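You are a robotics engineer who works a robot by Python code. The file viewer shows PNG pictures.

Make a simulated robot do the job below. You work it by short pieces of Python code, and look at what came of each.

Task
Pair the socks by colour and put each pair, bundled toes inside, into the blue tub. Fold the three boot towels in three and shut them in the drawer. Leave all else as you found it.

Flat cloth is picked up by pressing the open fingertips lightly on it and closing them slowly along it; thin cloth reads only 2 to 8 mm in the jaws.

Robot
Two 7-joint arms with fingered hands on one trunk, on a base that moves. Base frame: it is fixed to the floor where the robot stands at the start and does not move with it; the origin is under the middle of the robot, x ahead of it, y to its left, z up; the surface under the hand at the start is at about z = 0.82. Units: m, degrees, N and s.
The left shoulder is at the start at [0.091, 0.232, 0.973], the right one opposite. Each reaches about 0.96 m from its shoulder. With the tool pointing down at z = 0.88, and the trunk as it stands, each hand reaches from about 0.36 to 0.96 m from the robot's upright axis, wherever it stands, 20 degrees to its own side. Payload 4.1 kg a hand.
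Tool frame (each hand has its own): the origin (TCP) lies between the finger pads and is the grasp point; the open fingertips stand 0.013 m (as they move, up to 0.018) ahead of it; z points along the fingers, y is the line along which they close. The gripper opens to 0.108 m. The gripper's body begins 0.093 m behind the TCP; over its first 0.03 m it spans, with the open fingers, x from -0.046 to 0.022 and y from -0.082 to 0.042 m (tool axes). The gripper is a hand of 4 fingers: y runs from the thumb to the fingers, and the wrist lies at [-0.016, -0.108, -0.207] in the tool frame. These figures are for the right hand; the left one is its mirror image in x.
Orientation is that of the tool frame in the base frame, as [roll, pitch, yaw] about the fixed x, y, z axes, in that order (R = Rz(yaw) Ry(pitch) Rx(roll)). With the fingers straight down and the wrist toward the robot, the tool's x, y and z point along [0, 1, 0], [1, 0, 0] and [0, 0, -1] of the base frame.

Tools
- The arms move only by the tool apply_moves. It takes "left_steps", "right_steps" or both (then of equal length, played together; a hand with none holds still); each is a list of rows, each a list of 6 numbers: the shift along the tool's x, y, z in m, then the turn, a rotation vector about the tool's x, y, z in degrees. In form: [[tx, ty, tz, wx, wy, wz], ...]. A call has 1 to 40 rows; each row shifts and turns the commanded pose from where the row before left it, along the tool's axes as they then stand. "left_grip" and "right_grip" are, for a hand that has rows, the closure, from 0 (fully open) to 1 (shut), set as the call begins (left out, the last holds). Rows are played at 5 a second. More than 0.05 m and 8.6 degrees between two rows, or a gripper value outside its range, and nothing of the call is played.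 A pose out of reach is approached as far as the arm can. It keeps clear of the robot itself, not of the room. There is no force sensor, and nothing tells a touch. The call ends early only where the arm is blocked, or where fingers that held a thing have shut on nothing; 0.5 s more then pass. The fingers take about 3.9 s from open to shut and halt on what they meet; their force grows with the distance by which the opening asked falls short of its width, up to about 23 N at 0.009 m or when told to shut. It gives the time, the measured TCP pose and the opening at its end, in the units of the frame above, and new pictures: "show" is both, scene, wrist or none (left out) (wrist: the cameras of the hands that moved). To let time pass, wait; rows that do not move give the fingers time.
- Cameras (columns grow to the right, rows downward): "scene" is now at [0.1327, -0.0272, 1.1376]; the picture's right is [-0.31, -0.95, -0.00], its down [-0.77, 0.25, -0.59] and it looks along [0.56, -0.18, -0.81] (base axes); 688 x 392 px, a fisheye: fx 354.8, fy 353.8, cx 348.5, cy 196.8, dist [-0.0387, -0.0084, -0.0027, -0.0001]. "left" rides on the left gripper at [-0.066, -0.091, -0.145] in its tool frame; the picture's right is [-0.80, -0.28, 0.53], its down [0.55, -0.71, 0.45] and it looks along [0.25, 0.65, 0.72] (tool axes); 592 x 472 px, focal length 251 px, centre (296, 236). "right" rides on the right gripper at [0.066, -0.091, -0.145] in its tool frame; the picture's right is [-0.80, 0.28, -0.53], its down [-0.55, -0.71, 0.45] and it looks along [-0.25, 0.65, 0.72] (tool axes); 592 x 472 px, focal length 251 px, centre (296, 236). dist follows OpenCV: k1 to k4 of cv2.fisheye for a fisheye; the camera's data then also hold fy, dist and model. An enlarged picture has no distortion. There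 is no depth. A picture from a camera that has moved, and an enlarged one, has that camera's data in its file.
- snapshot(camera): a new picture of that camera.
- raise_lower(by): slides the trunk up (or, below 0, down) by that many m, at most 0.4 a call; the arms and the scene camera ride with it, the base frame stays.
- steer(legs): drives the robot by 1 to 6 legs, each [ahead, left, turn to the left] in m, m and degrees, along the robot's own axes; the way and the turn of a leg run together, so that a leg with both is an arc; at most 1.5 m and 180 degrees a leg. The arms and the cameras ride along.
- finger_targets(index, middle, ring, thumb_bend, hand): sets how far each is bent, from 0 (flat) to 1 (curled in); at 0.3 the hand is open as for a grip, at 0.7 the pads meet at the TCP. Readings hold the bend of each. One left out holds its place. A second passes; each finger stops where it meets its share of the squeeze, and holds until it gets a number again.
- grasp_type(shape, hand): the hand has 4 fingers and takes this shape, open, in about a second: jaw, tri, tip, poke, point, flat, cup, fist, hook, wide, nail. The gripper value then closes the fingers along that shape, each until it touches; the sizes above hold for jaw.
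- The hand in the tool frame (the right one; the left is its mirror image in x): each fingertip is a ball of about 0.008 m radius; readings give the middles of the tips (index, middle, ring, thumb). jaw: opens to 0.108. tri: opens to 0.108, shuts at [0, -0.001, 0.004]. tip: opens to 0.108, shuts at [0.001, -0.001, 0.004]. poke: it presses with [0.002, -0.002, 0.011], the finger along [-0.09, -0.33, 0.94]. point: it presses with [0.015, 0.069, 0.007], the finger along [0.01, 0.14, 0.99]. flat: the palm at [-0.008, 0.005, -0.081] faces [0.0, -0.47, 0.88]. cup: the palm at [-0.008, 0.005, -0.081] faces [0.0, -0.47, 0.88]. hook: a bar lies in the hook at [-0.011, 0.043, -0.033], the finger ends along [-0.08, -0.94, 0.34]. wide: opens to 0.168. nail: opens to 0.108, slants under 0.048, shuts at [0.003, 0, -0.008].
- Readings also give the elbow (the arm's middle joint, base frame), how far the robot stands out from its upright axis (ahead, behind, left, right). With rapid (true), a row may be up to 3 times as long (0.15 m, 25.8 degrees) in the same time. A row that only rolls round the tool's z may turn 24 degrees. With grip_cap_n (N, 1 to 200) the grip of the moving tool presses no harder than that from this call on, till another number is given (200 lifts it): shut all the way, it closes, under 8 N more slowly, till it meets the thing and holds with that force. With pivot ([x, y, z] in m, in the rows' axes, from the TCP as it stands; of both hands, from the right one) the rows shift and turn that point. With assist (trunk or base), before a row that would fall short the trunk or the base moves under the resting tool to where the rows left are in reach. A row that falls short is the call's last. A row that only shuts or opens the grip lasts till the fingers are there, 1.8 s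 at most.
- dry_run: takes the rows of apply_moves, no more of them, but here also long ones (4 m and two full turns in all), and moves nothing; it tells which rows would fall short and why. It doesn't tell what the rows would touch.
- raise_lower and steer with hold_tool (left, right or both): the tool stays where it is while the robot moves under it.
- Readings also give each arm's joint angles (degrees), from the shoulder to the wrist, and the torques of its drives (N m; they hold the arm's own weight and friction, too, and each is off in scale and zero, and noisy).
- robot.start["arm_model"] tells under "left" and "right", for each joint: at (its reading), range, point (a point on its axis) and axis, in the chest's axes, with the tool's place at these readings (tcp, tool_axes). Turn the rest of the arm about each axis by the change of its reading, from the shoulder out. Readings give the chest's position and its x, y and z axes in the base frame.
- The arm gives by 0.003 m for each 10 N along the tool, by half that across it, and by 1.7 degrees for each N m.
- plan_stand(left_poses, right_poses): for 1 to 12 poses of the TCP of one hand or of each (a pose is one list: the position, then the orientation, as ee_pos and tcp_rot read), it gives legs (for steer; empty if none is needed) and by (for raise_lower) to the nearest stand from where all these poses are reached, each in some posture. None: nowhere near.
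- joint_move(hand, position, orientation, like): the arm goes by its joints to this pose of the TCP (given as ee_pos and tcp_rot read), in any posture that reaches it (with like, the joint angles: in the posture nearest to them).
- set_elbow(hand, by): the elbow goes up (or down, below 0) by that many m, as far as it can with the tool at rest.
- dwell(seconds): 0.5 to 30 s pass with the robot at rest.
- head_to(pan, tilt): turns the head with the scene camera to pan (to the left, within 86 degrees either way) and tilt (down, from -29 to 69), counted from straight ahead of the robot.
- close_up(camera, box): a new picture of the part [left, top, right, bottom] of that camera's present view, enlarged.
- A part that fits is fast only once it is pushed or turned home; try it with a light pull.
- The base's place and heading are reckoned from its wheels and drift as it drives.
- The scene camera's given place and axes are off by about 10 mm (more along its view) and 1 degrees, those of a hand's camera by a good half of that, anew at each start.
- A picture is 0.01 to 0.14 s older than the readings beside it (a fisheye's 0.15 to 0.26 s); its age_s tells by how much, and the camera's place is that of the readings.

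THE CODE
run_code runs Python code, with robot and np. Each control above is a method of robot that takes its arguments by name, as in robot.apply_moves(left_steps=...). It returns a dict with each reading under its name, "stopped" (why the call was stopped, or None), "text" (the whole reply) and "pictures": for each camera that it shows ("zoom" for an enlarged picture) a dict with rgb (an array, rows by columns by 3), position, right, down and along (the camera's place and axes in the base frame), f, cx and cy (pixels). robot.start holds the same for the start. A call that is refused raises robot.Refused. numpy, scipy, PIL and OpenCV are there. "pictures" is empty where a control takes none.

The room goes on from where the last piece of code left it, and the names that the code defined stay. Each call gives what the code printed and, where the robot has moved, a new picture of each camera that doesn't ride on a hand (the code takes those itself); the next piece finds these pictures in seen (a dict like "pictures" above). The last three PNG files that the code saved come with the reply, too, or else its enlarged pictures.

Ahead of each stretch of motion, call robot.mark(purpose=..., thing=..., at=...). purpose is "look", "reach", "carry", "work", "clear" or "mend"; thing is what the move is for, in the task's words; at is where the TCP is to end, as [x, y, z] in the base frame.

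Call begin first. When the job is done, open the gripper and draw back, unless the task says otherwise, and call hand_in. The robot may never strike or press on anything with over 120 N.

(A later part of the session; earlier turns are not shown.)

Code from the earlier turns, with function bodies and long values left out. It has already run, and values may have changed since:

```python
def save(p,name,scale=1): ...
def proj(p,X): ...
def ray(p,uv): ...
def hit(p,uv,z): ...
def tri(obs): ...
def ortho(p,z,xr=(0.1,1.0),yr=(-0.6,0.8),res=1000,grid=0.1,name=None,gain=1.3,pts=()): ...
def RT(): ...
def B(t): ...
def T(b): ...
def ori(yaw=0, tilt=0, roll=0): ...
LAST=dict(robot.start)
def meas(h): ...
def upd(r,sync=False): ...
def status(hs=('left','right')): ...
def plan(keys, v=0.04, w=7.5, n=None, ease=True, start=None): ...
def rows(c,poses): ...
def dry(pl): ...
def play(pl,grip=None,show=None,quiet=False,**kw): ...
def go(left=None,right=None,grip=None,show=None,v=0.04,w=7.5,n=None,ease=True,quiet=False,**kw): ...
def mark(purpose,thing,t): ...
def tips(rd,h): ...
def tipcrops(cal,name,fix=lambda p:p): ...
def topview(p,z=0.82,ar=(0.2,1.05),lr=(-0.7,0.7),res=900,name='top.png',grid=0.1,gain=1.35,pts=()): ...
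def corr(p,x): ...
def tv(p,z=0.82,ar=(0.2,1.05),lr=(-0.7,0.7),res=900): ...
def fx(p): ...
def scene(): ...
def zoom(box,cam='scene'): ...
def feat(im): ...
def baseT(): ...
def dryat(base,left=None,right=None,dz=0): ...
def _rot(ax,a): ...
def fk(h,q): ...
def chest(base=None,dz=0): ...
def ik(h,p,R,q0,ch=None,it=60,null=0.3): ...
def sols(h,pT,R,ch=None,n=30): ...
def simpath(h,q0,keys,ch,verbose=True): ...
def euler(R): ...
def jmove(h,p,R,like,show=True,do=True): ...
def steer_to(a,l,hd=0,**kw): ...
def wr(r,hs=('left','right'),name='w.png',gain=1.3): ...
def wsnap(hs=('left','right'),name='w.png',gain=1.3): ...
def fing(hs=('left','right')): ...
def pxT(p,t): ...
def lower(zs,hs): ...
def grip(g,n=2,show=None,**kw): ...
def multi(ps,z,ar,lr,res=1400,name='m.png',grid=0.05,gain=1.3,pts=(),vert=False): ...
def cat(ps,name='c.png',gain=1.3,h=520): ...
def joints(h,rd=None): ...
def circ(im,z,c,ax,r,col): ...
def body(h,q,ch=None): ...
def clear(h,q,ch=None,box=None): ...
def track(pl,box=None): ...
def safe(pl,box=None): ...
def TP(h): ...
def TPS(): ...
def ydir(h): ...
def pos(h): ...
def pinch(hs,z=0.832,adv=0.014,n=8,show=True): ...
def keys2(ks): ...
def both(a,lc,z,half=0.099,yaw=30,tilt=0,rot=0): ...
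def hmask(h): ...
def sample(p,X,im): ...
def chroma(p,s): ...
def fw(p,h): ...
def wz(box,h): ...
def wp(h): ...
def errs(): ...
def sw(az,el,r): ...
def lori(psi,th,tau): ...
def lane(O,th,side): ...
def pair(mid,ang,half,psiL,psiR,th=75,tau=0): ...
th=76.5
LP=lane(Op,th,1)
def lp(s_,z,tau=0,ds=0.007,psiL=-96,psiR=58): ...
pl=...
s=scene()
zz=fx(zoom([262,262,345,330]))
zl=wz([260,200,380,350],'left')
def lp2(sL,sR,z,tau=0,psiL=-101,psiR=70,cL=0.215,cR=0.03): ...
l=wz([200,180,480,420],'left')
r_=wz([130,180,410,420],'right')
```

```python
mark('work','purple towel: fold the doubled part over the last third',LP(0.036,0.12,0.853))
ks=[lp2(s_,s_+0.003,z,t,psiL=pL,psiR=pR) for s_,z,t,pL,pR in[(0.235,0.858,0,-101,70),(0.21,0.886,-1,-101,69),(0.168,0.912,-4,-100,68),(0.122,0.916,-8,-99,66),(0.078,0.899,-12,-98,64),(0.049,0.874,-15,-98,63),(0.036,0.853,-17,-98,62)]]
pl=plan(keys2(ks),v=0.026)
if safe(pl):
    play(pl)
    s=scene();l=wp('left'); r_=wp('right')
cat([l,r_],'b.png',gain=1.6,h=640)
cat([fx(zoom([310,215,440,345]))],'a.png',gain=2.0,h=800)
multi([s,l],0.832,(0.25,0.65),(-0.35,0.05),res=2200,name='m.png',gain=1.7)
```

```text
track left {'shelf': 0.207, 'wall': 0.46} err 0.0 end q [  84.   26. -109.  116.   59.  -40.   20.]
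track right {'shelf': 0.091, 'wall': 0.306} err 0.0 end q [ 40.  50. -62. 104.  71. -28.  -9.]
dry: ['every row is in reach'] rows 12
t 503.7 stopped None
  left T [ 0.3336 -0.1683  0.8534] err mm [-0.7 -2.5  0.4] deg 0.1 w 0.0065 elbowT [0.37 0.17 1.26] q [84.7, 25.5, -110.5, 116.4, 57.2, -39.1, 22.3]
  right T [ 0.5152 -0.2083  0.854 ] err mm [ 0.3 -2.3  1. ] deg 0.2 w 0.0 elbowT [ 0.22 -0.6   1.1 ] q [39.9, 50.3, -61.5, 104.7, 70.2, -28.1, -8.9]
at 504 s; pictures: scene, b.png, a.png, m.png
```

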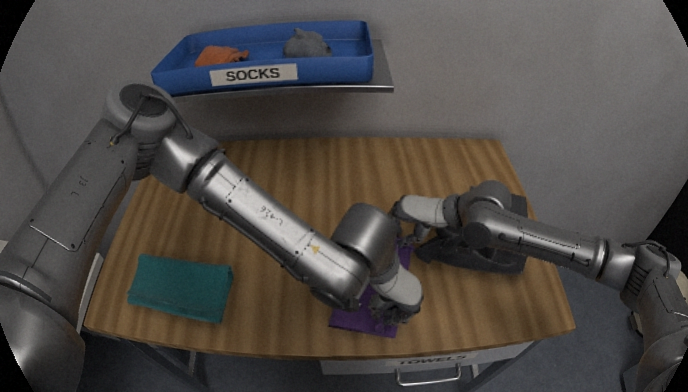

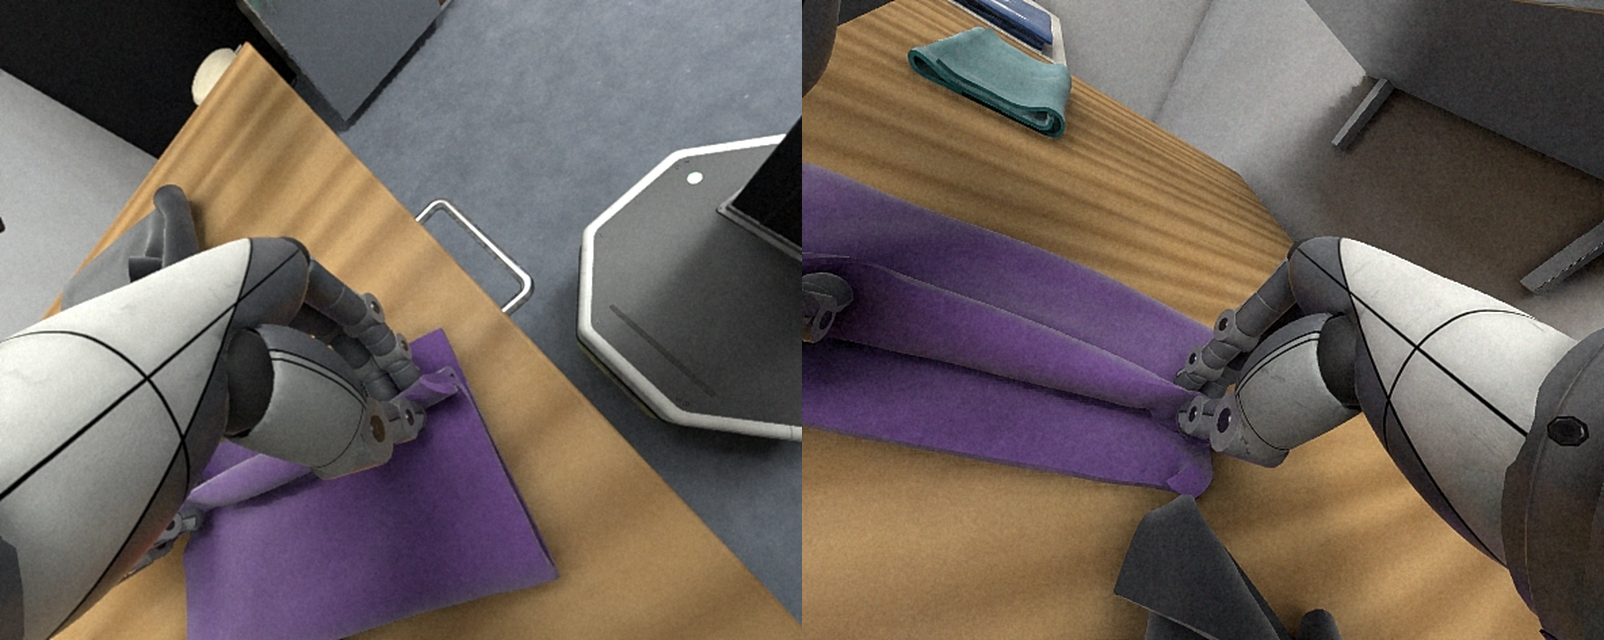

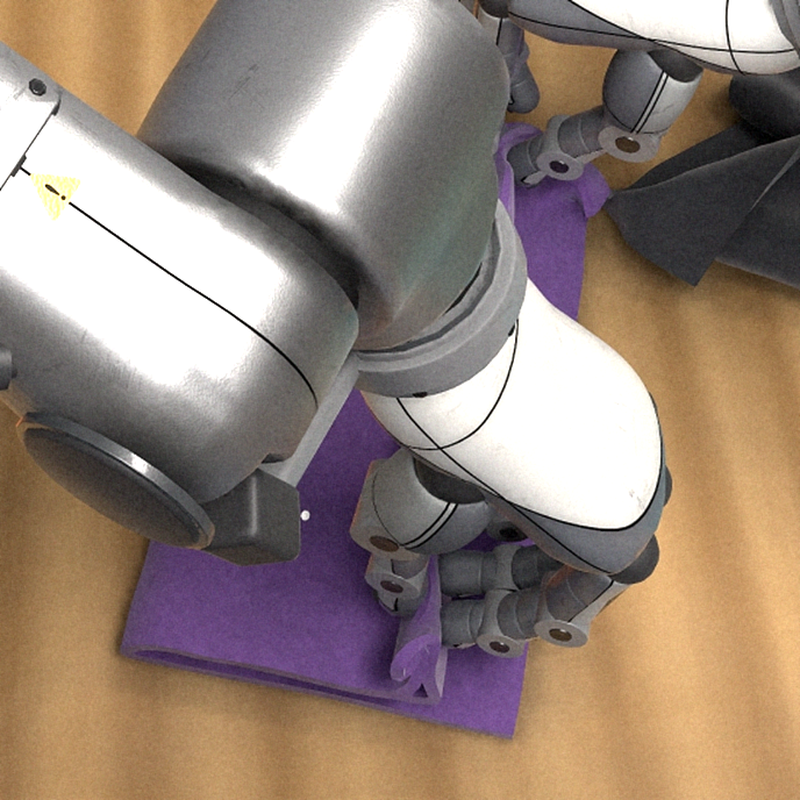

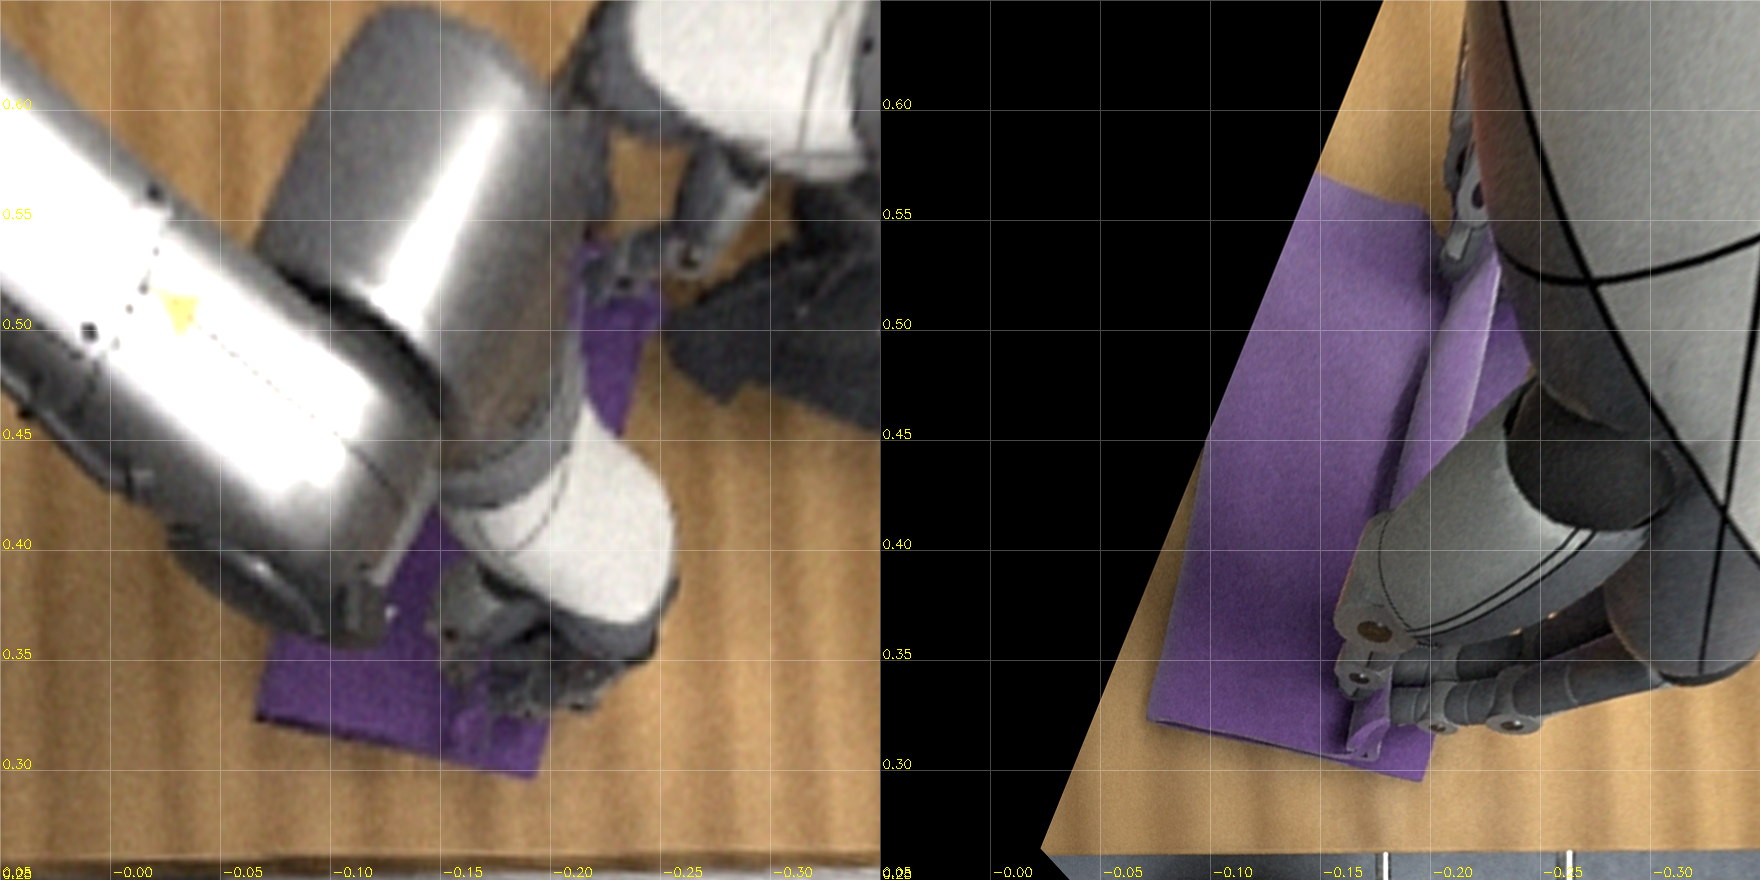

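```python
mark('clear','purple towel: let go of the fold',LP(0.0,0.12,0.93))
play(plan(keys2([lp2(0.008,0.011,0.856,-14,-98,62)]),n=8,ease=False),grip={'left':0.62,'right':0.62},quiet=True)
pl=plan({'left':[(LP(-0.003,0.215,0.885),lori(-98,th,-8)),((0.40,-0.16,0.99),ori(-75))],'right':[(LP(0.0,0.03,0.885),lori(60,th,-8)),((0.55,-0.43,0.96),ori(25))]},v=0.035)
if safe(pl): play(pl,grip={'left':0.58,'right':0.58})
s=scene();l=wp('left'); r_=wp('right')
cat([l,r_],'b.png',gain=1.6,h=640)
cat([fx(zoom([310,215,440,345])),fx(zoom([405,165,545,305]))],'a.png',gain=2.0,h=800)
multi([s],0.828,(0.25,0.8),(-0.65,0.0),res=2200,name='m.png',gain=1.8)
```

```text
track left {'shelf': 0.217, 'wall': 0.471} err 0.0 end q [ 82.  43. -94. 124.  54. -38.  38.]
track right {'shelf': 0.15, 'wall': 0.308} err 0.0 end q [ 39.  69. -50. 112.  56. -51.  30.]
dry: ['every row is in reach'] rows 8
t 508.5 stopped None
  left T [ 0.3994 -0.1611  0.9901] err mm [-0.6 -1.1  0.1] deg 0.1 w 0.0456 elbowT [0.34 0.28 1.29] q [83.2, 43.4, -95.0, 125.1, 53.2, -37.9, 39.2]
  right T [ 0.5497 -0.431   0.9601] err mm [-0.3 -1.   0.1] deg 0.2 w 0.0456 elbowT [ 0.17 -0.68  1.19] q [38.9, 70.0, -50.0, 112.7, 55.7, -50.5, 30.7]
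at 508 s; pictures: scene, b.png, a.png, m.png
```

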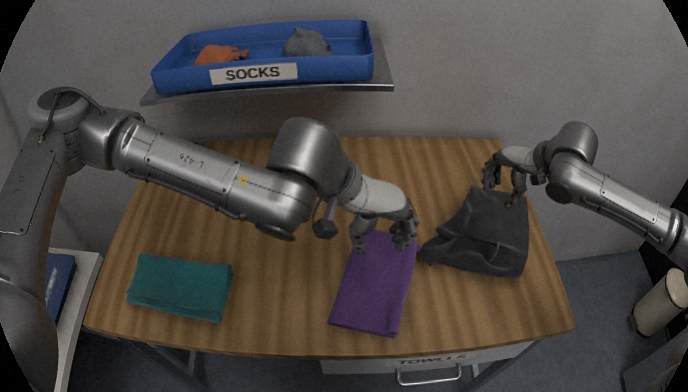

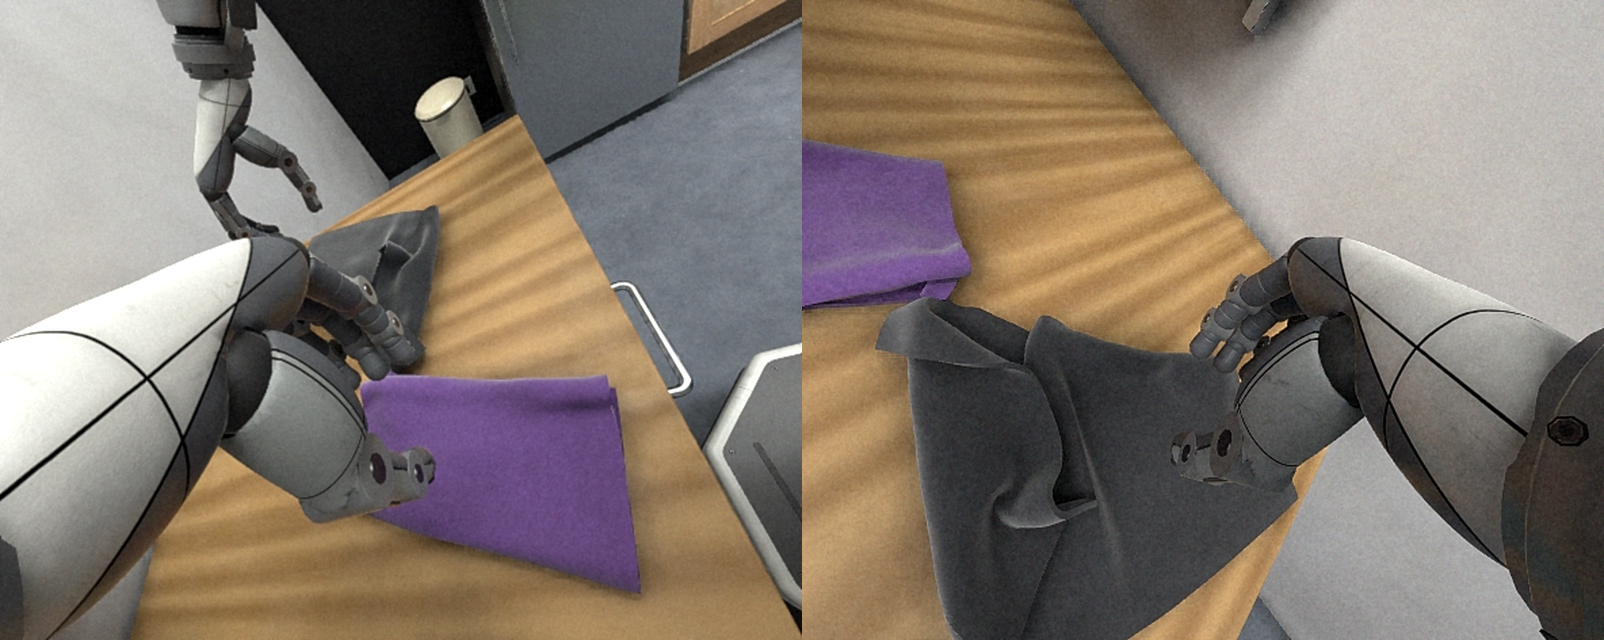

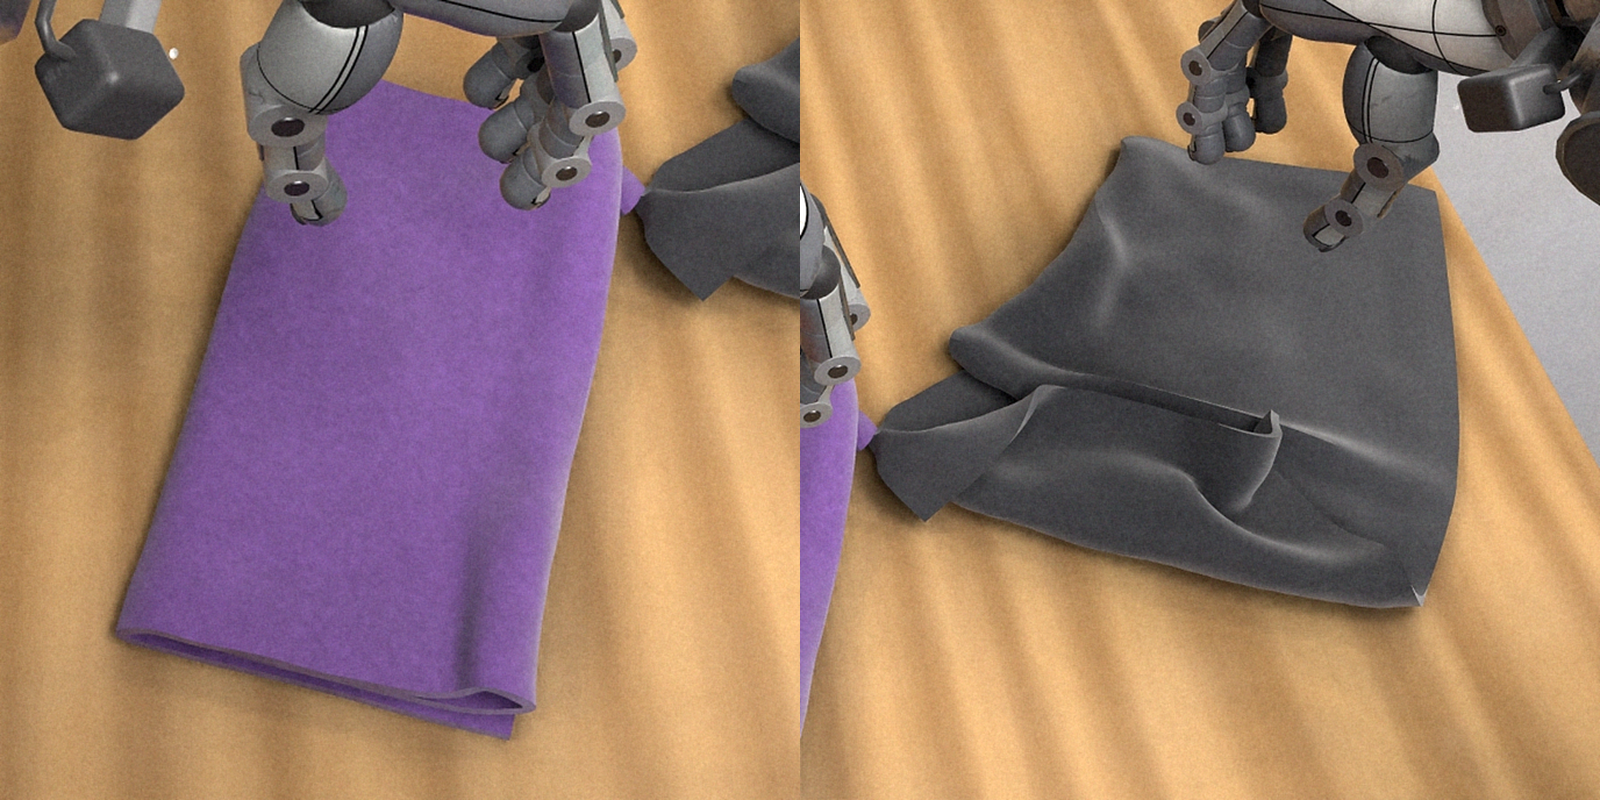

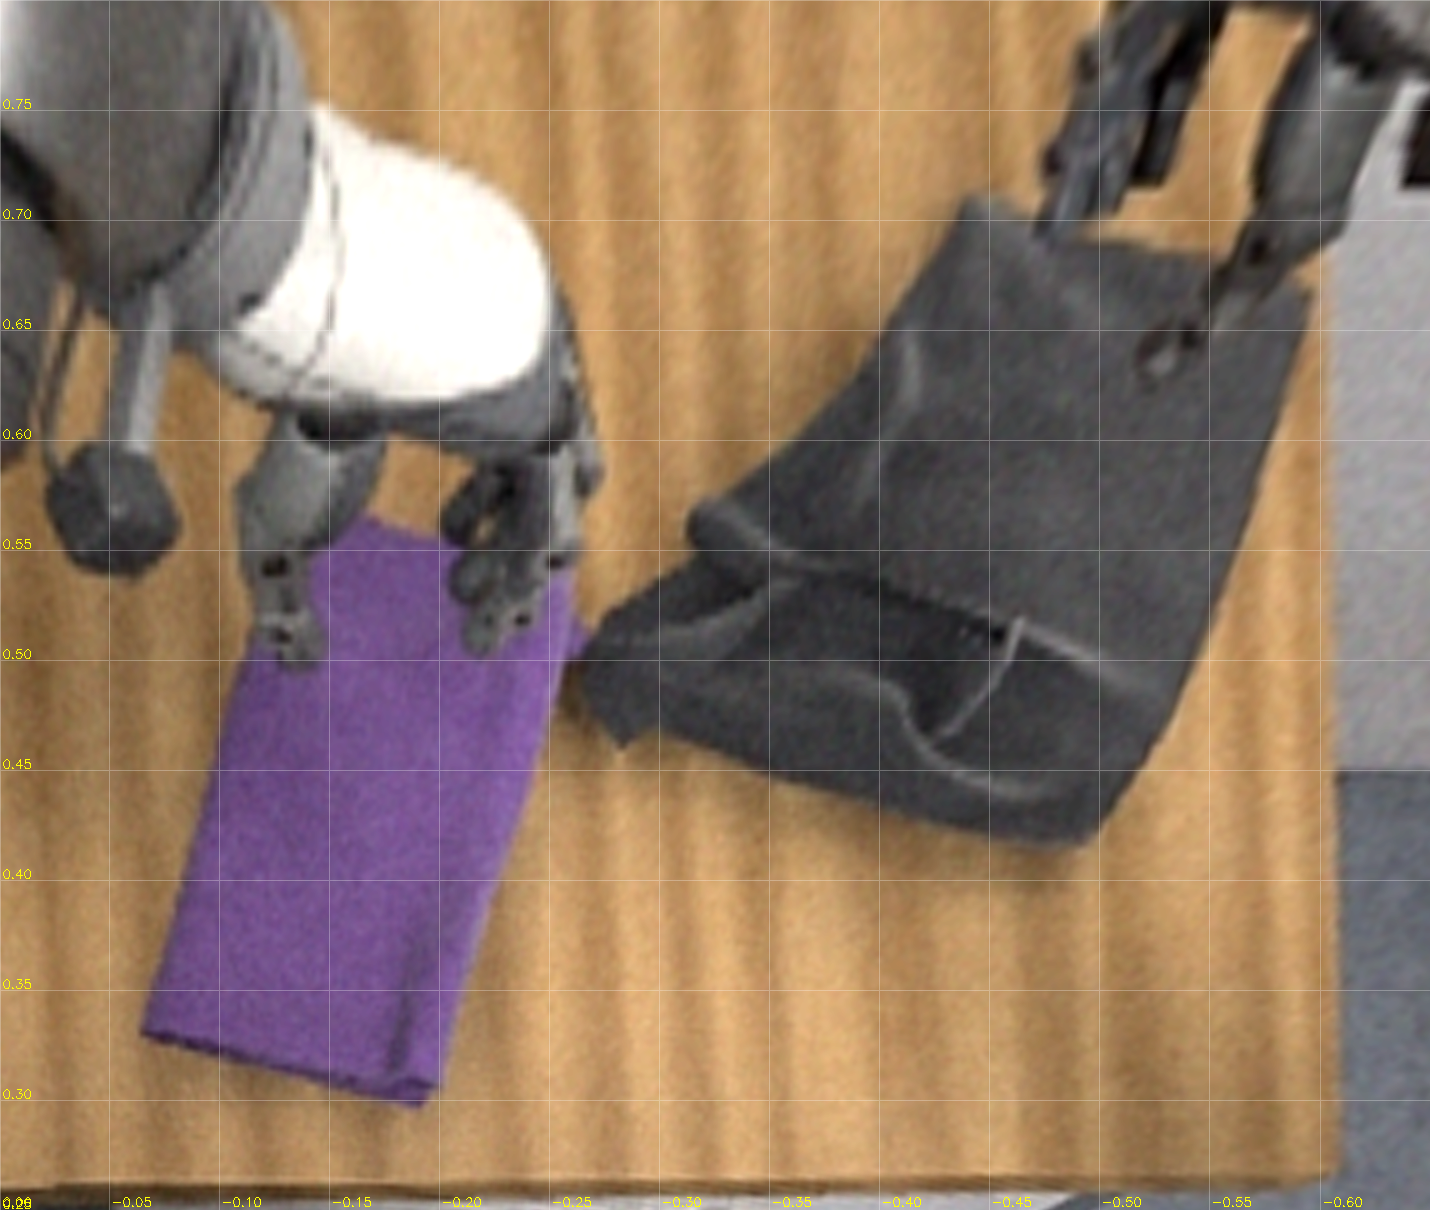

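```python
thg=-75;Og=(0.512,-0.228);LG=lane(Og,thg,-1)
for base in((-0.085,-0.36),):
    ch=chest(base)
    seq=[(0.02,1.235,0),(0.04,1.20,0),(0.14,1.11,0),(0.36,0.90,0),(0.27,0.94,-5),(0.176,0.846,-17),(0.26,0.833,0),(0.036,0.853,-17)]
    kr=[((0.64,-0.565,0.89),ori(92)),((0.64,-0.565,0.832),ori(92)),((0.60,-0.46,1.1),ori(85)),((0.42,-0.56,0.87),ori(85))]+[(LG(s_,0.22,z),lori(98,thg,t)) for s_,z,t in seq]
    kl=[((0.5,-0.2,0.98),ori(-50)),((0.60,-0.46,0.832),ori(-65))]+[(LG(s_,0.022,z),lori(-60,thg,t)) for s_,z,t in seq]
    ol=simpath('left',LAST['left_joint angles'],kl,ch)
    orr=simpath('right',LAST['right_joint angles'],kr,ch)
```

```text
left worst 0.0 margin 24
     [ 58.  64. -70. 123.  59. -47.  27.] 0.0 [0.24 0.17 1.23]
     [ 64.  17. -77.  70.  68. -40.   0.] 0.0 [ 0.35 -0.11  1.13]
     [ 82.  64. -54. 120.  96. -66.  16.] 0.0 [0.28 0.13 1.35]
     [ 81.  61. -58. 120.  91. -63.  18.] 0.0 [0.29 0.12 1.34]
     [ 79.  46. -67. 113.  74. -59.  26.] 0.0 [0.35 0.05 1.29]
     [ 73.   5. -78.  65.  62. -44.  18.] 0.0 [ 0.36 -0.2   1.16]
     [ 66.  23. -73.  90.  54. -47.  25.] 0.0 [ 0.36 -0.07  1.15]
     [ 47.  33. -71.  95.  47. -28.  16.] 0.0 [0.28 0.02 1.07]
     [ 59.  16. -74.  79.  50. -45.  17.] 0.0 [ 0.33 -0.1   1.09]
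     [ 41.  51. -68. 108.  58. -24.   5.] 0.0 [0.22 0.13 1.1 ]
right worst 0.0 margin 3
     [ 57.  37. -46.  61.  98. -75. -69.] 0.0 [ 0.33 -0.75  1.15]
     [ 56.  32. -46.  51.  96. -74. -77.] 0.0 [ 0.33 -0.72  1.12]
     [ 68.  45. -46.  90.  98. -76. -30.] 0.0 [ 0.34 -0.78  1.23]
     [ 34.  62. -52. 119.  82. -53. -33.] 0.0 [ 0.18 -0.9   1.13]
     [ 84.  42. -45. 134. 101. -72.  15.] 0.0 [ 0.37 -0.73  1.32]
     [ 82.  47. -50. 137.  99. -67.  12.] 0.0 [ 0.36 -0.76  1.32]
     [ 67.  61. -52. 141.  98. -62.  -5.] 0.0 [ 0.29 -0.86  1.27]
     [ 38.  74. -54. 119. 104. -56. -57.] 0.0 [ 0.16 -0.94  1.21]
     [ 44.  68. -57. 132.  87. -59. -31.] 0.0 [ 0.2  -0.91  1.2 ]
     [ 45.  47. -73. 128.  57. -69. -11.] 0.0 [ 0.26 -0.82  1.1 ]
     [ 38.  62. -65. 122.  84. -49. -42.] 0.0 [ 0.2  -0.9   1.14]
     [ 50.  28. -79. 124.  50. -75.   4.] 0.0 [ 0.3  -0.7   1.07]
at 508 s; pictures: none, as the robot has not moved
```

```python
mark('reach','grey towel: its free corner',(0.64,-0.568,0.885))
steer_to(-0.095,-0.36,0.2)
pl=plan({'left':[((0.47,-0.22,1.0),ori(-55))],'right':[((0.64,-0.568,0.885),ori(90,3))]},v=0.035)
if safe(pl): play(pl,grip={'right':0.58})
s=scene();l=wp('left'); r_=wp('right')
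cat([l,r_],'b.png',gain=1.6,h=640)
multi([s,r_],0.825,(0.4,0.8),(-0.68,-0.25),res=2000,name='m.png',gain=1.8)
```

```text
base (array([-0.0972, -0.3663,  0.    ]), np.float64(0.9000000000000021)) None
track left {'shelf': 0.142, 'wall': 0.393} err 0.0 end q [ 79.  68. -95. 126.  58. -33.  35.]
track right {'shelf': 0.33, 'wall': 0.224} err 0.0 end q [ 60.  38. -53.  56. 107. -71. -73.]
dry: ['every row is in reach'] rows 10
t 514.0 stopped None
  left T [ 0.4699 -0.2189  0.9999] err mm [-0.1  1.1 -0.1] deg 0.3 w 0.0456 elbowT [0.25 0.16 1.33] q [79.3, 67.9, -96.3, 126.7, 56.7, -32.5, 36.4]
  right T [ 0.64   -0.5679  0.8856] err mm [0.  0.1 0.6] deg 0.3 w 0.0456 elbowT [ 0.32 -0.76  1.16] q [59.1, 38.8, -51.5, 57.8, 105.4, -71.2, -71.5]
at 514 s; pictures: scene, b.png, m.png
```

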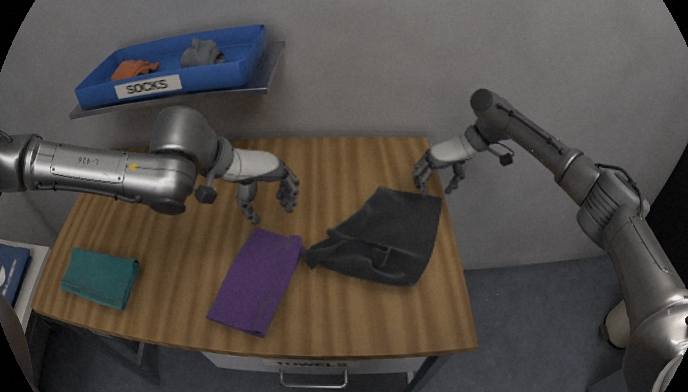

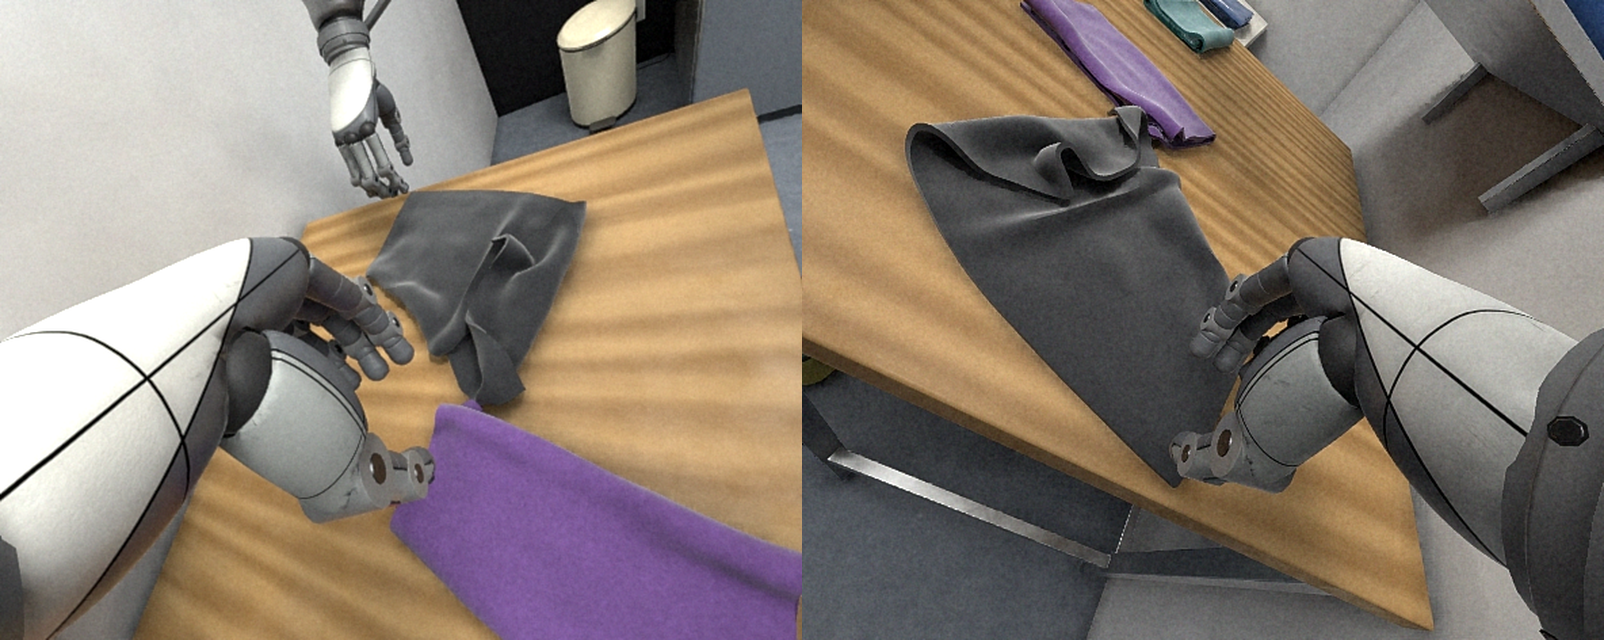

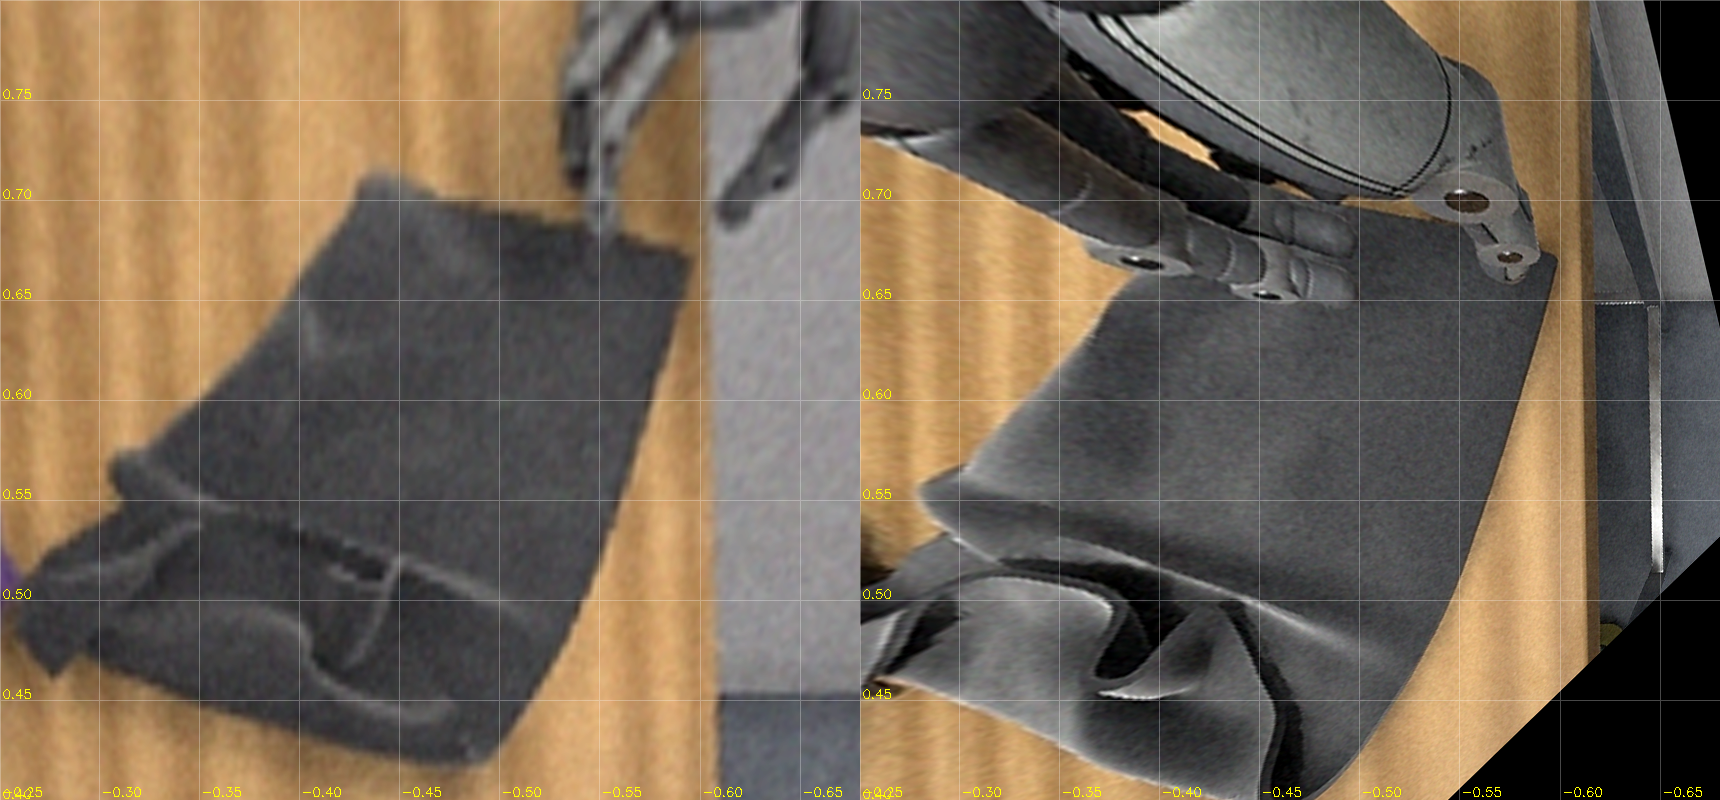

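```python
go(right=[((0.65,-0.578,0.856),ori(88,3)),((0.65,-0.578,0.843),ori(88,3))],grip={'right':0.61},v=0.016,quiet=True)
print(errs()[1])
pinch(['right'],z=0.8315,adv=0.012)
mark('carry','grey towel: lift it so that the tucked corner drops out',(0.60,-0.46,1.10))
go(right=[(pos('right')+[-0.003,0.005,0.05],None)],v=0.025,quiet=True);fing(['right'])
cat([wz([130,180,410,420],'right')],'b.png',gain=1.9,h=700)
```

```text
[0.2623 0.1939 0.4   ]
right press err [1.1 0.5 1.8]
t 518.0 stopped None
  right T [ 0.6517 -0.5648  0.8346] err mm [1.3 1.2 3.1] deg 0.3 w 0.0184 elbowT [ 0.33 -0.71  1.14] q [59.1, 31.4, -49.8, 43.4, 103.6, -70.4, -79.7]
  right w 0.0184 bend [0.7, 0.7, 0.71, 0.55] tipz [0.8304 0.8306 0.8339 0.8306] tool [[0.009, 0.0084, 0.0046], [-0.0101, 0.0073, 0.0044], [-0.0269, 0.0011, 0.0008], [-0.0024, -0.0332, 0.0023]]
  right w 0.0 bend [0.72, 0.71, 0.71, 0.61] tipz [0.8779 0.8766 0.8808 0.8792] tool [[0.0076, -0.0026, 0.0035], [-0.0081, 0.0007, 0.005], [-0.0269, 0.0011, 0.0008], [0.0002, -0.0177, 0.0014]]
at 520 s; pictures: scene, b.png
```

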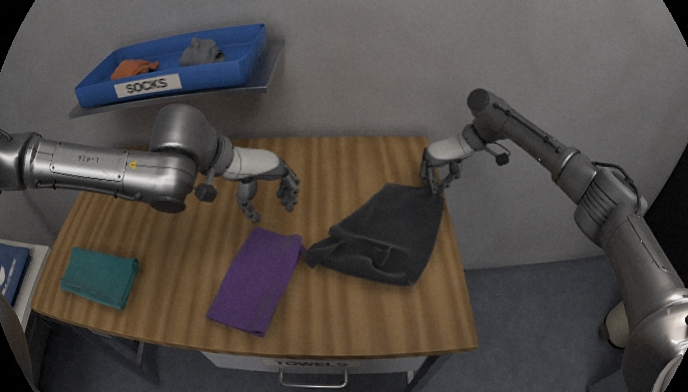

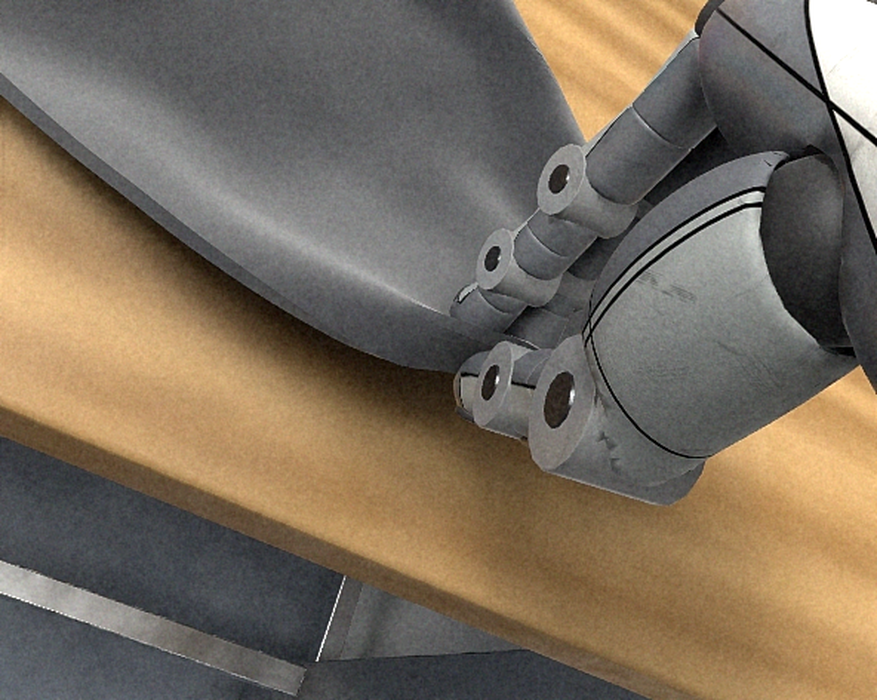

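```python
pl=plan({'right':[((0.635,-0.52,1.0),ori(88,2)),((0.60,-0.47,1.115),ori(88,0))]},v=0.035)
if safe(pl): play(pl)
s=scene();l=wp('left'); r_=wp('right')
cat([l,r_],'b.png',gain=1.7,h=640)
zz=fx(zoom([280,90,480,290]));cat([zz],'a.png',gain=2.0,h=900)
```

```text
track right {'shelf': 0.202, 'wall': 0.221} err 0.0 end q [ 73.  48. -52.  86. 106. -74. -37.]
dry: ['every row is in reach'] rows 9
t 522.2 stopped None
  right T [ 0.6005 -0.469   1.1148] err mm [ 0.5  1.  -0.2] deg 0.2 w 0.0 elbowT [ 0.33 -0.78  1.27] q [73.5, 48.1, -52.1, 87.5, 105.5, -73.6, -35.7]
at 526 s; pictures: scene, b.png, a.png
```

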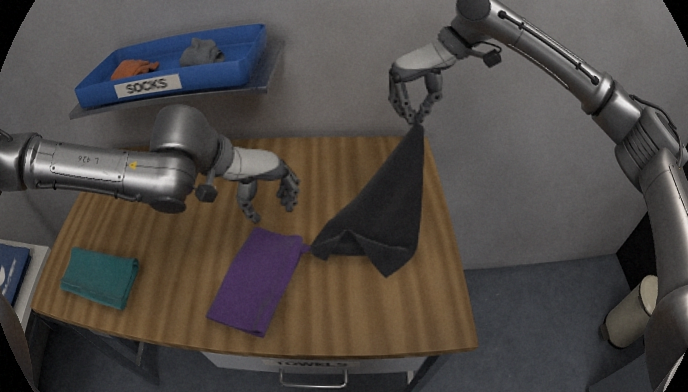

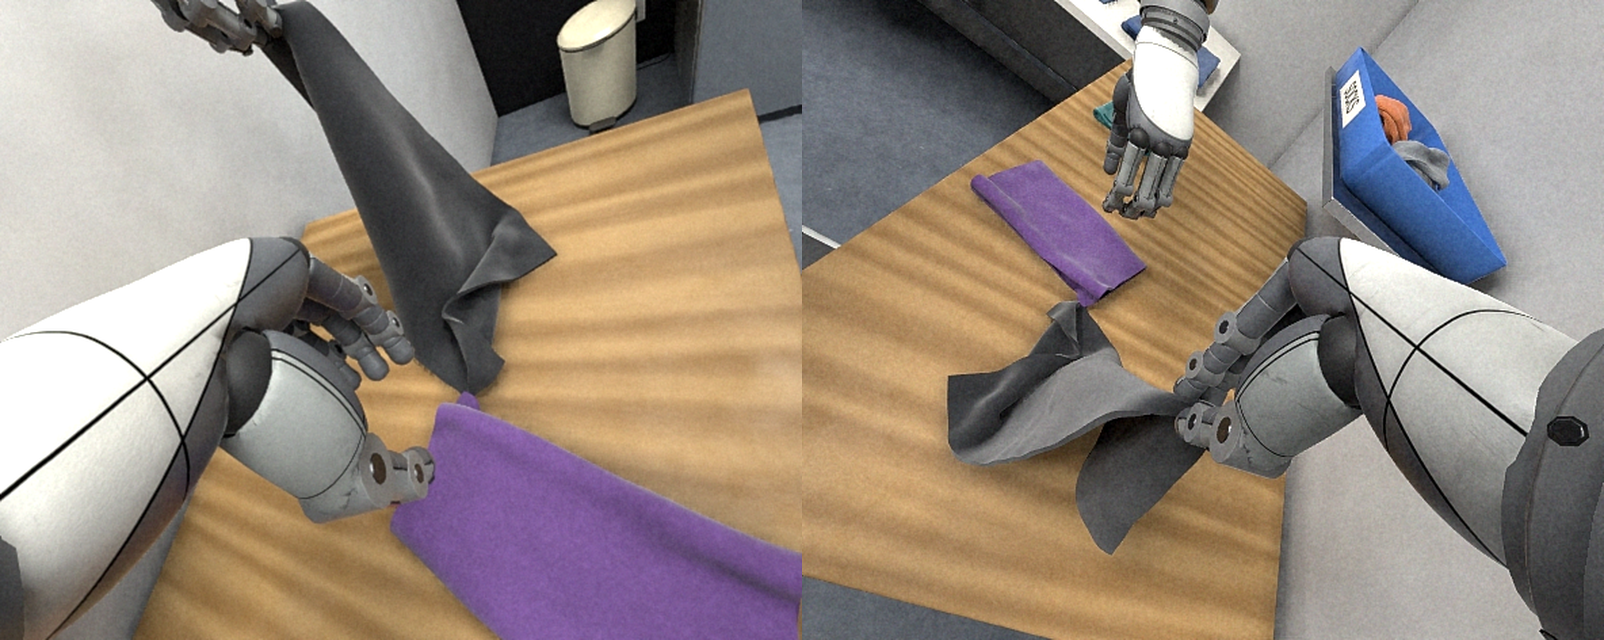

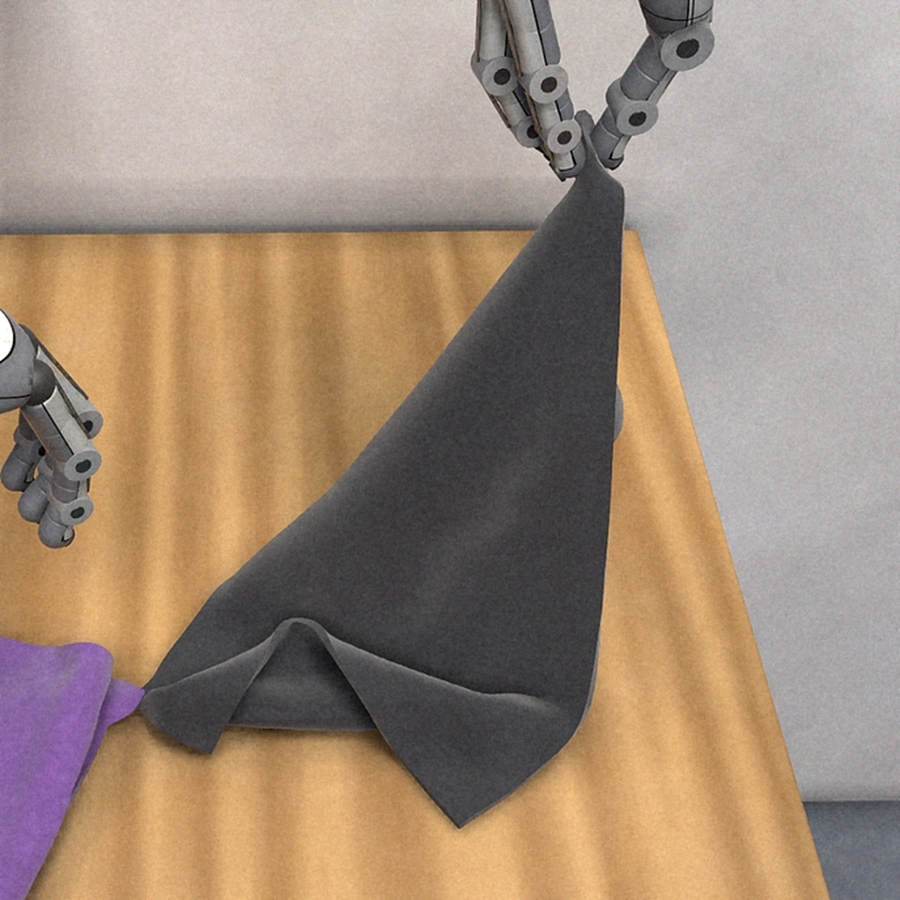

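```python
k=472/640
for z in(0.86,0.875,0.89,0.91):
    X=T(hit(r_,((1112-802)*k,553*k),z));X2=T(hit(r_,((1076-802)*k,490*k),z));print(z,X,np.linalg.norm(X-pos('right')).round(3),proj(zz,B(X))[0]*900/688,'|',X2,proj(zz,B(X2))[0]*900/688)
X,e=tri([(zz,(460*688/900,827*688/900)),(r_,((948-802)*k,376*k))]);print('GB',T(X),e)
X,e=tri([(zz,(143*688/900,695*688/900)),(l,(470*k,394*k))]);print('link',T(X),e)
```

```text
0.86 [ 0.6757 -0.5339  0.86  ] 0.274 [600.3529 438.8794] | [ 0.6136 -0.4945  0.86  ] [546.16  516.372]
0.875 [ 0.6703 -0.5349  0.875 ] 0.258 [607.132  427.1432] | [ 0.6106 -0.4969  0.875 ] [554.4304 502.3998]
0.89 [ 0.665  -0.5358  0.89  ] 0.243 [614.1469 414.9987] | [ 0.6075 -0.4994  0.89  ] [562.9703 487.9723]
0.91 [ 0.6578 -0.5371  0.91  ] 0.223 [623.8886 398.1336] | [ 0.6033 -0.5026  0.91  ] [574.7993 467.9881]
GB [ 0.4378 -0.4357  0.8226] [array([0.1, 0. ]), array([ 0., -0.])]
link [ 0.5087 -0.2722  0.8345] [array([-0.6,  0.9]), array([-0.4, -0.4])]
at 526 s; pictures: none, as the robot has not moved
```

```python
mark('work','grey towel: lay its short edge on the table',(0.41,-0.52,0.875))
pl=plan({'right':[((0.555,-0.425,1.07),ori(90)),((0.53,-0.425,1.01),ori(92)),((0.47,-0.47,0.94),ori(92)),((0.405,-0.52,0.875),ori(92))],
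         'left':[((0.48,-0.21,1.0),ori(-55)),((0.50,-0.22,0.995),ori(-55)),((0.54,-0.27,0.98),ori(-57)),((0.57,-0.35,0.95),ori(-60))]},v=0.03)
if safe(pl): play(pl,grip={'left':0.62})
s=scene();l=wp('left'); r_=wp('right')
cat([l,r_],'b.png',gain=1.7,h=640)
multi([s,l],0.825,(0.3,0.75),(-0.65,-0.2),res=2000,name='m.png',gain=1.9)
```

```text
track right {'shelf': 0.175, 'wall': 0.278} err 0.0 end q [ 43.  61. -62. 120.  85. -51. -34.]
track left {'shelf': 0.089, 'wall': 0.295} err 0.0 end q [ 82.  42. -96.  99.  70. -30.  24.]
dry: ['every row is in reach'] rows 13
t 529.4 stopped None
  right T [ 0.405  -0.5202  0.8752] err mm [-0.  -0.2  0.2] deg 0.1 w 0.0 elbowT [ 0.21 -0.89  1.16] q [43.4, 60.9, -62.7, 120.5, 84.3, -50.3, -32.9]
  left T [ 0.5709 -0.3501  0.9498] err mm [ 0.9 -0.1 -0.2] deg 0.1 w 0.0425 elbowT [0.35 0.02 1.29] q [83.0, 41.9, -97.4, 99.3, 69.4, -29.1, 25.7]
at 529 s; pictures: scene, b.png, m.png
```

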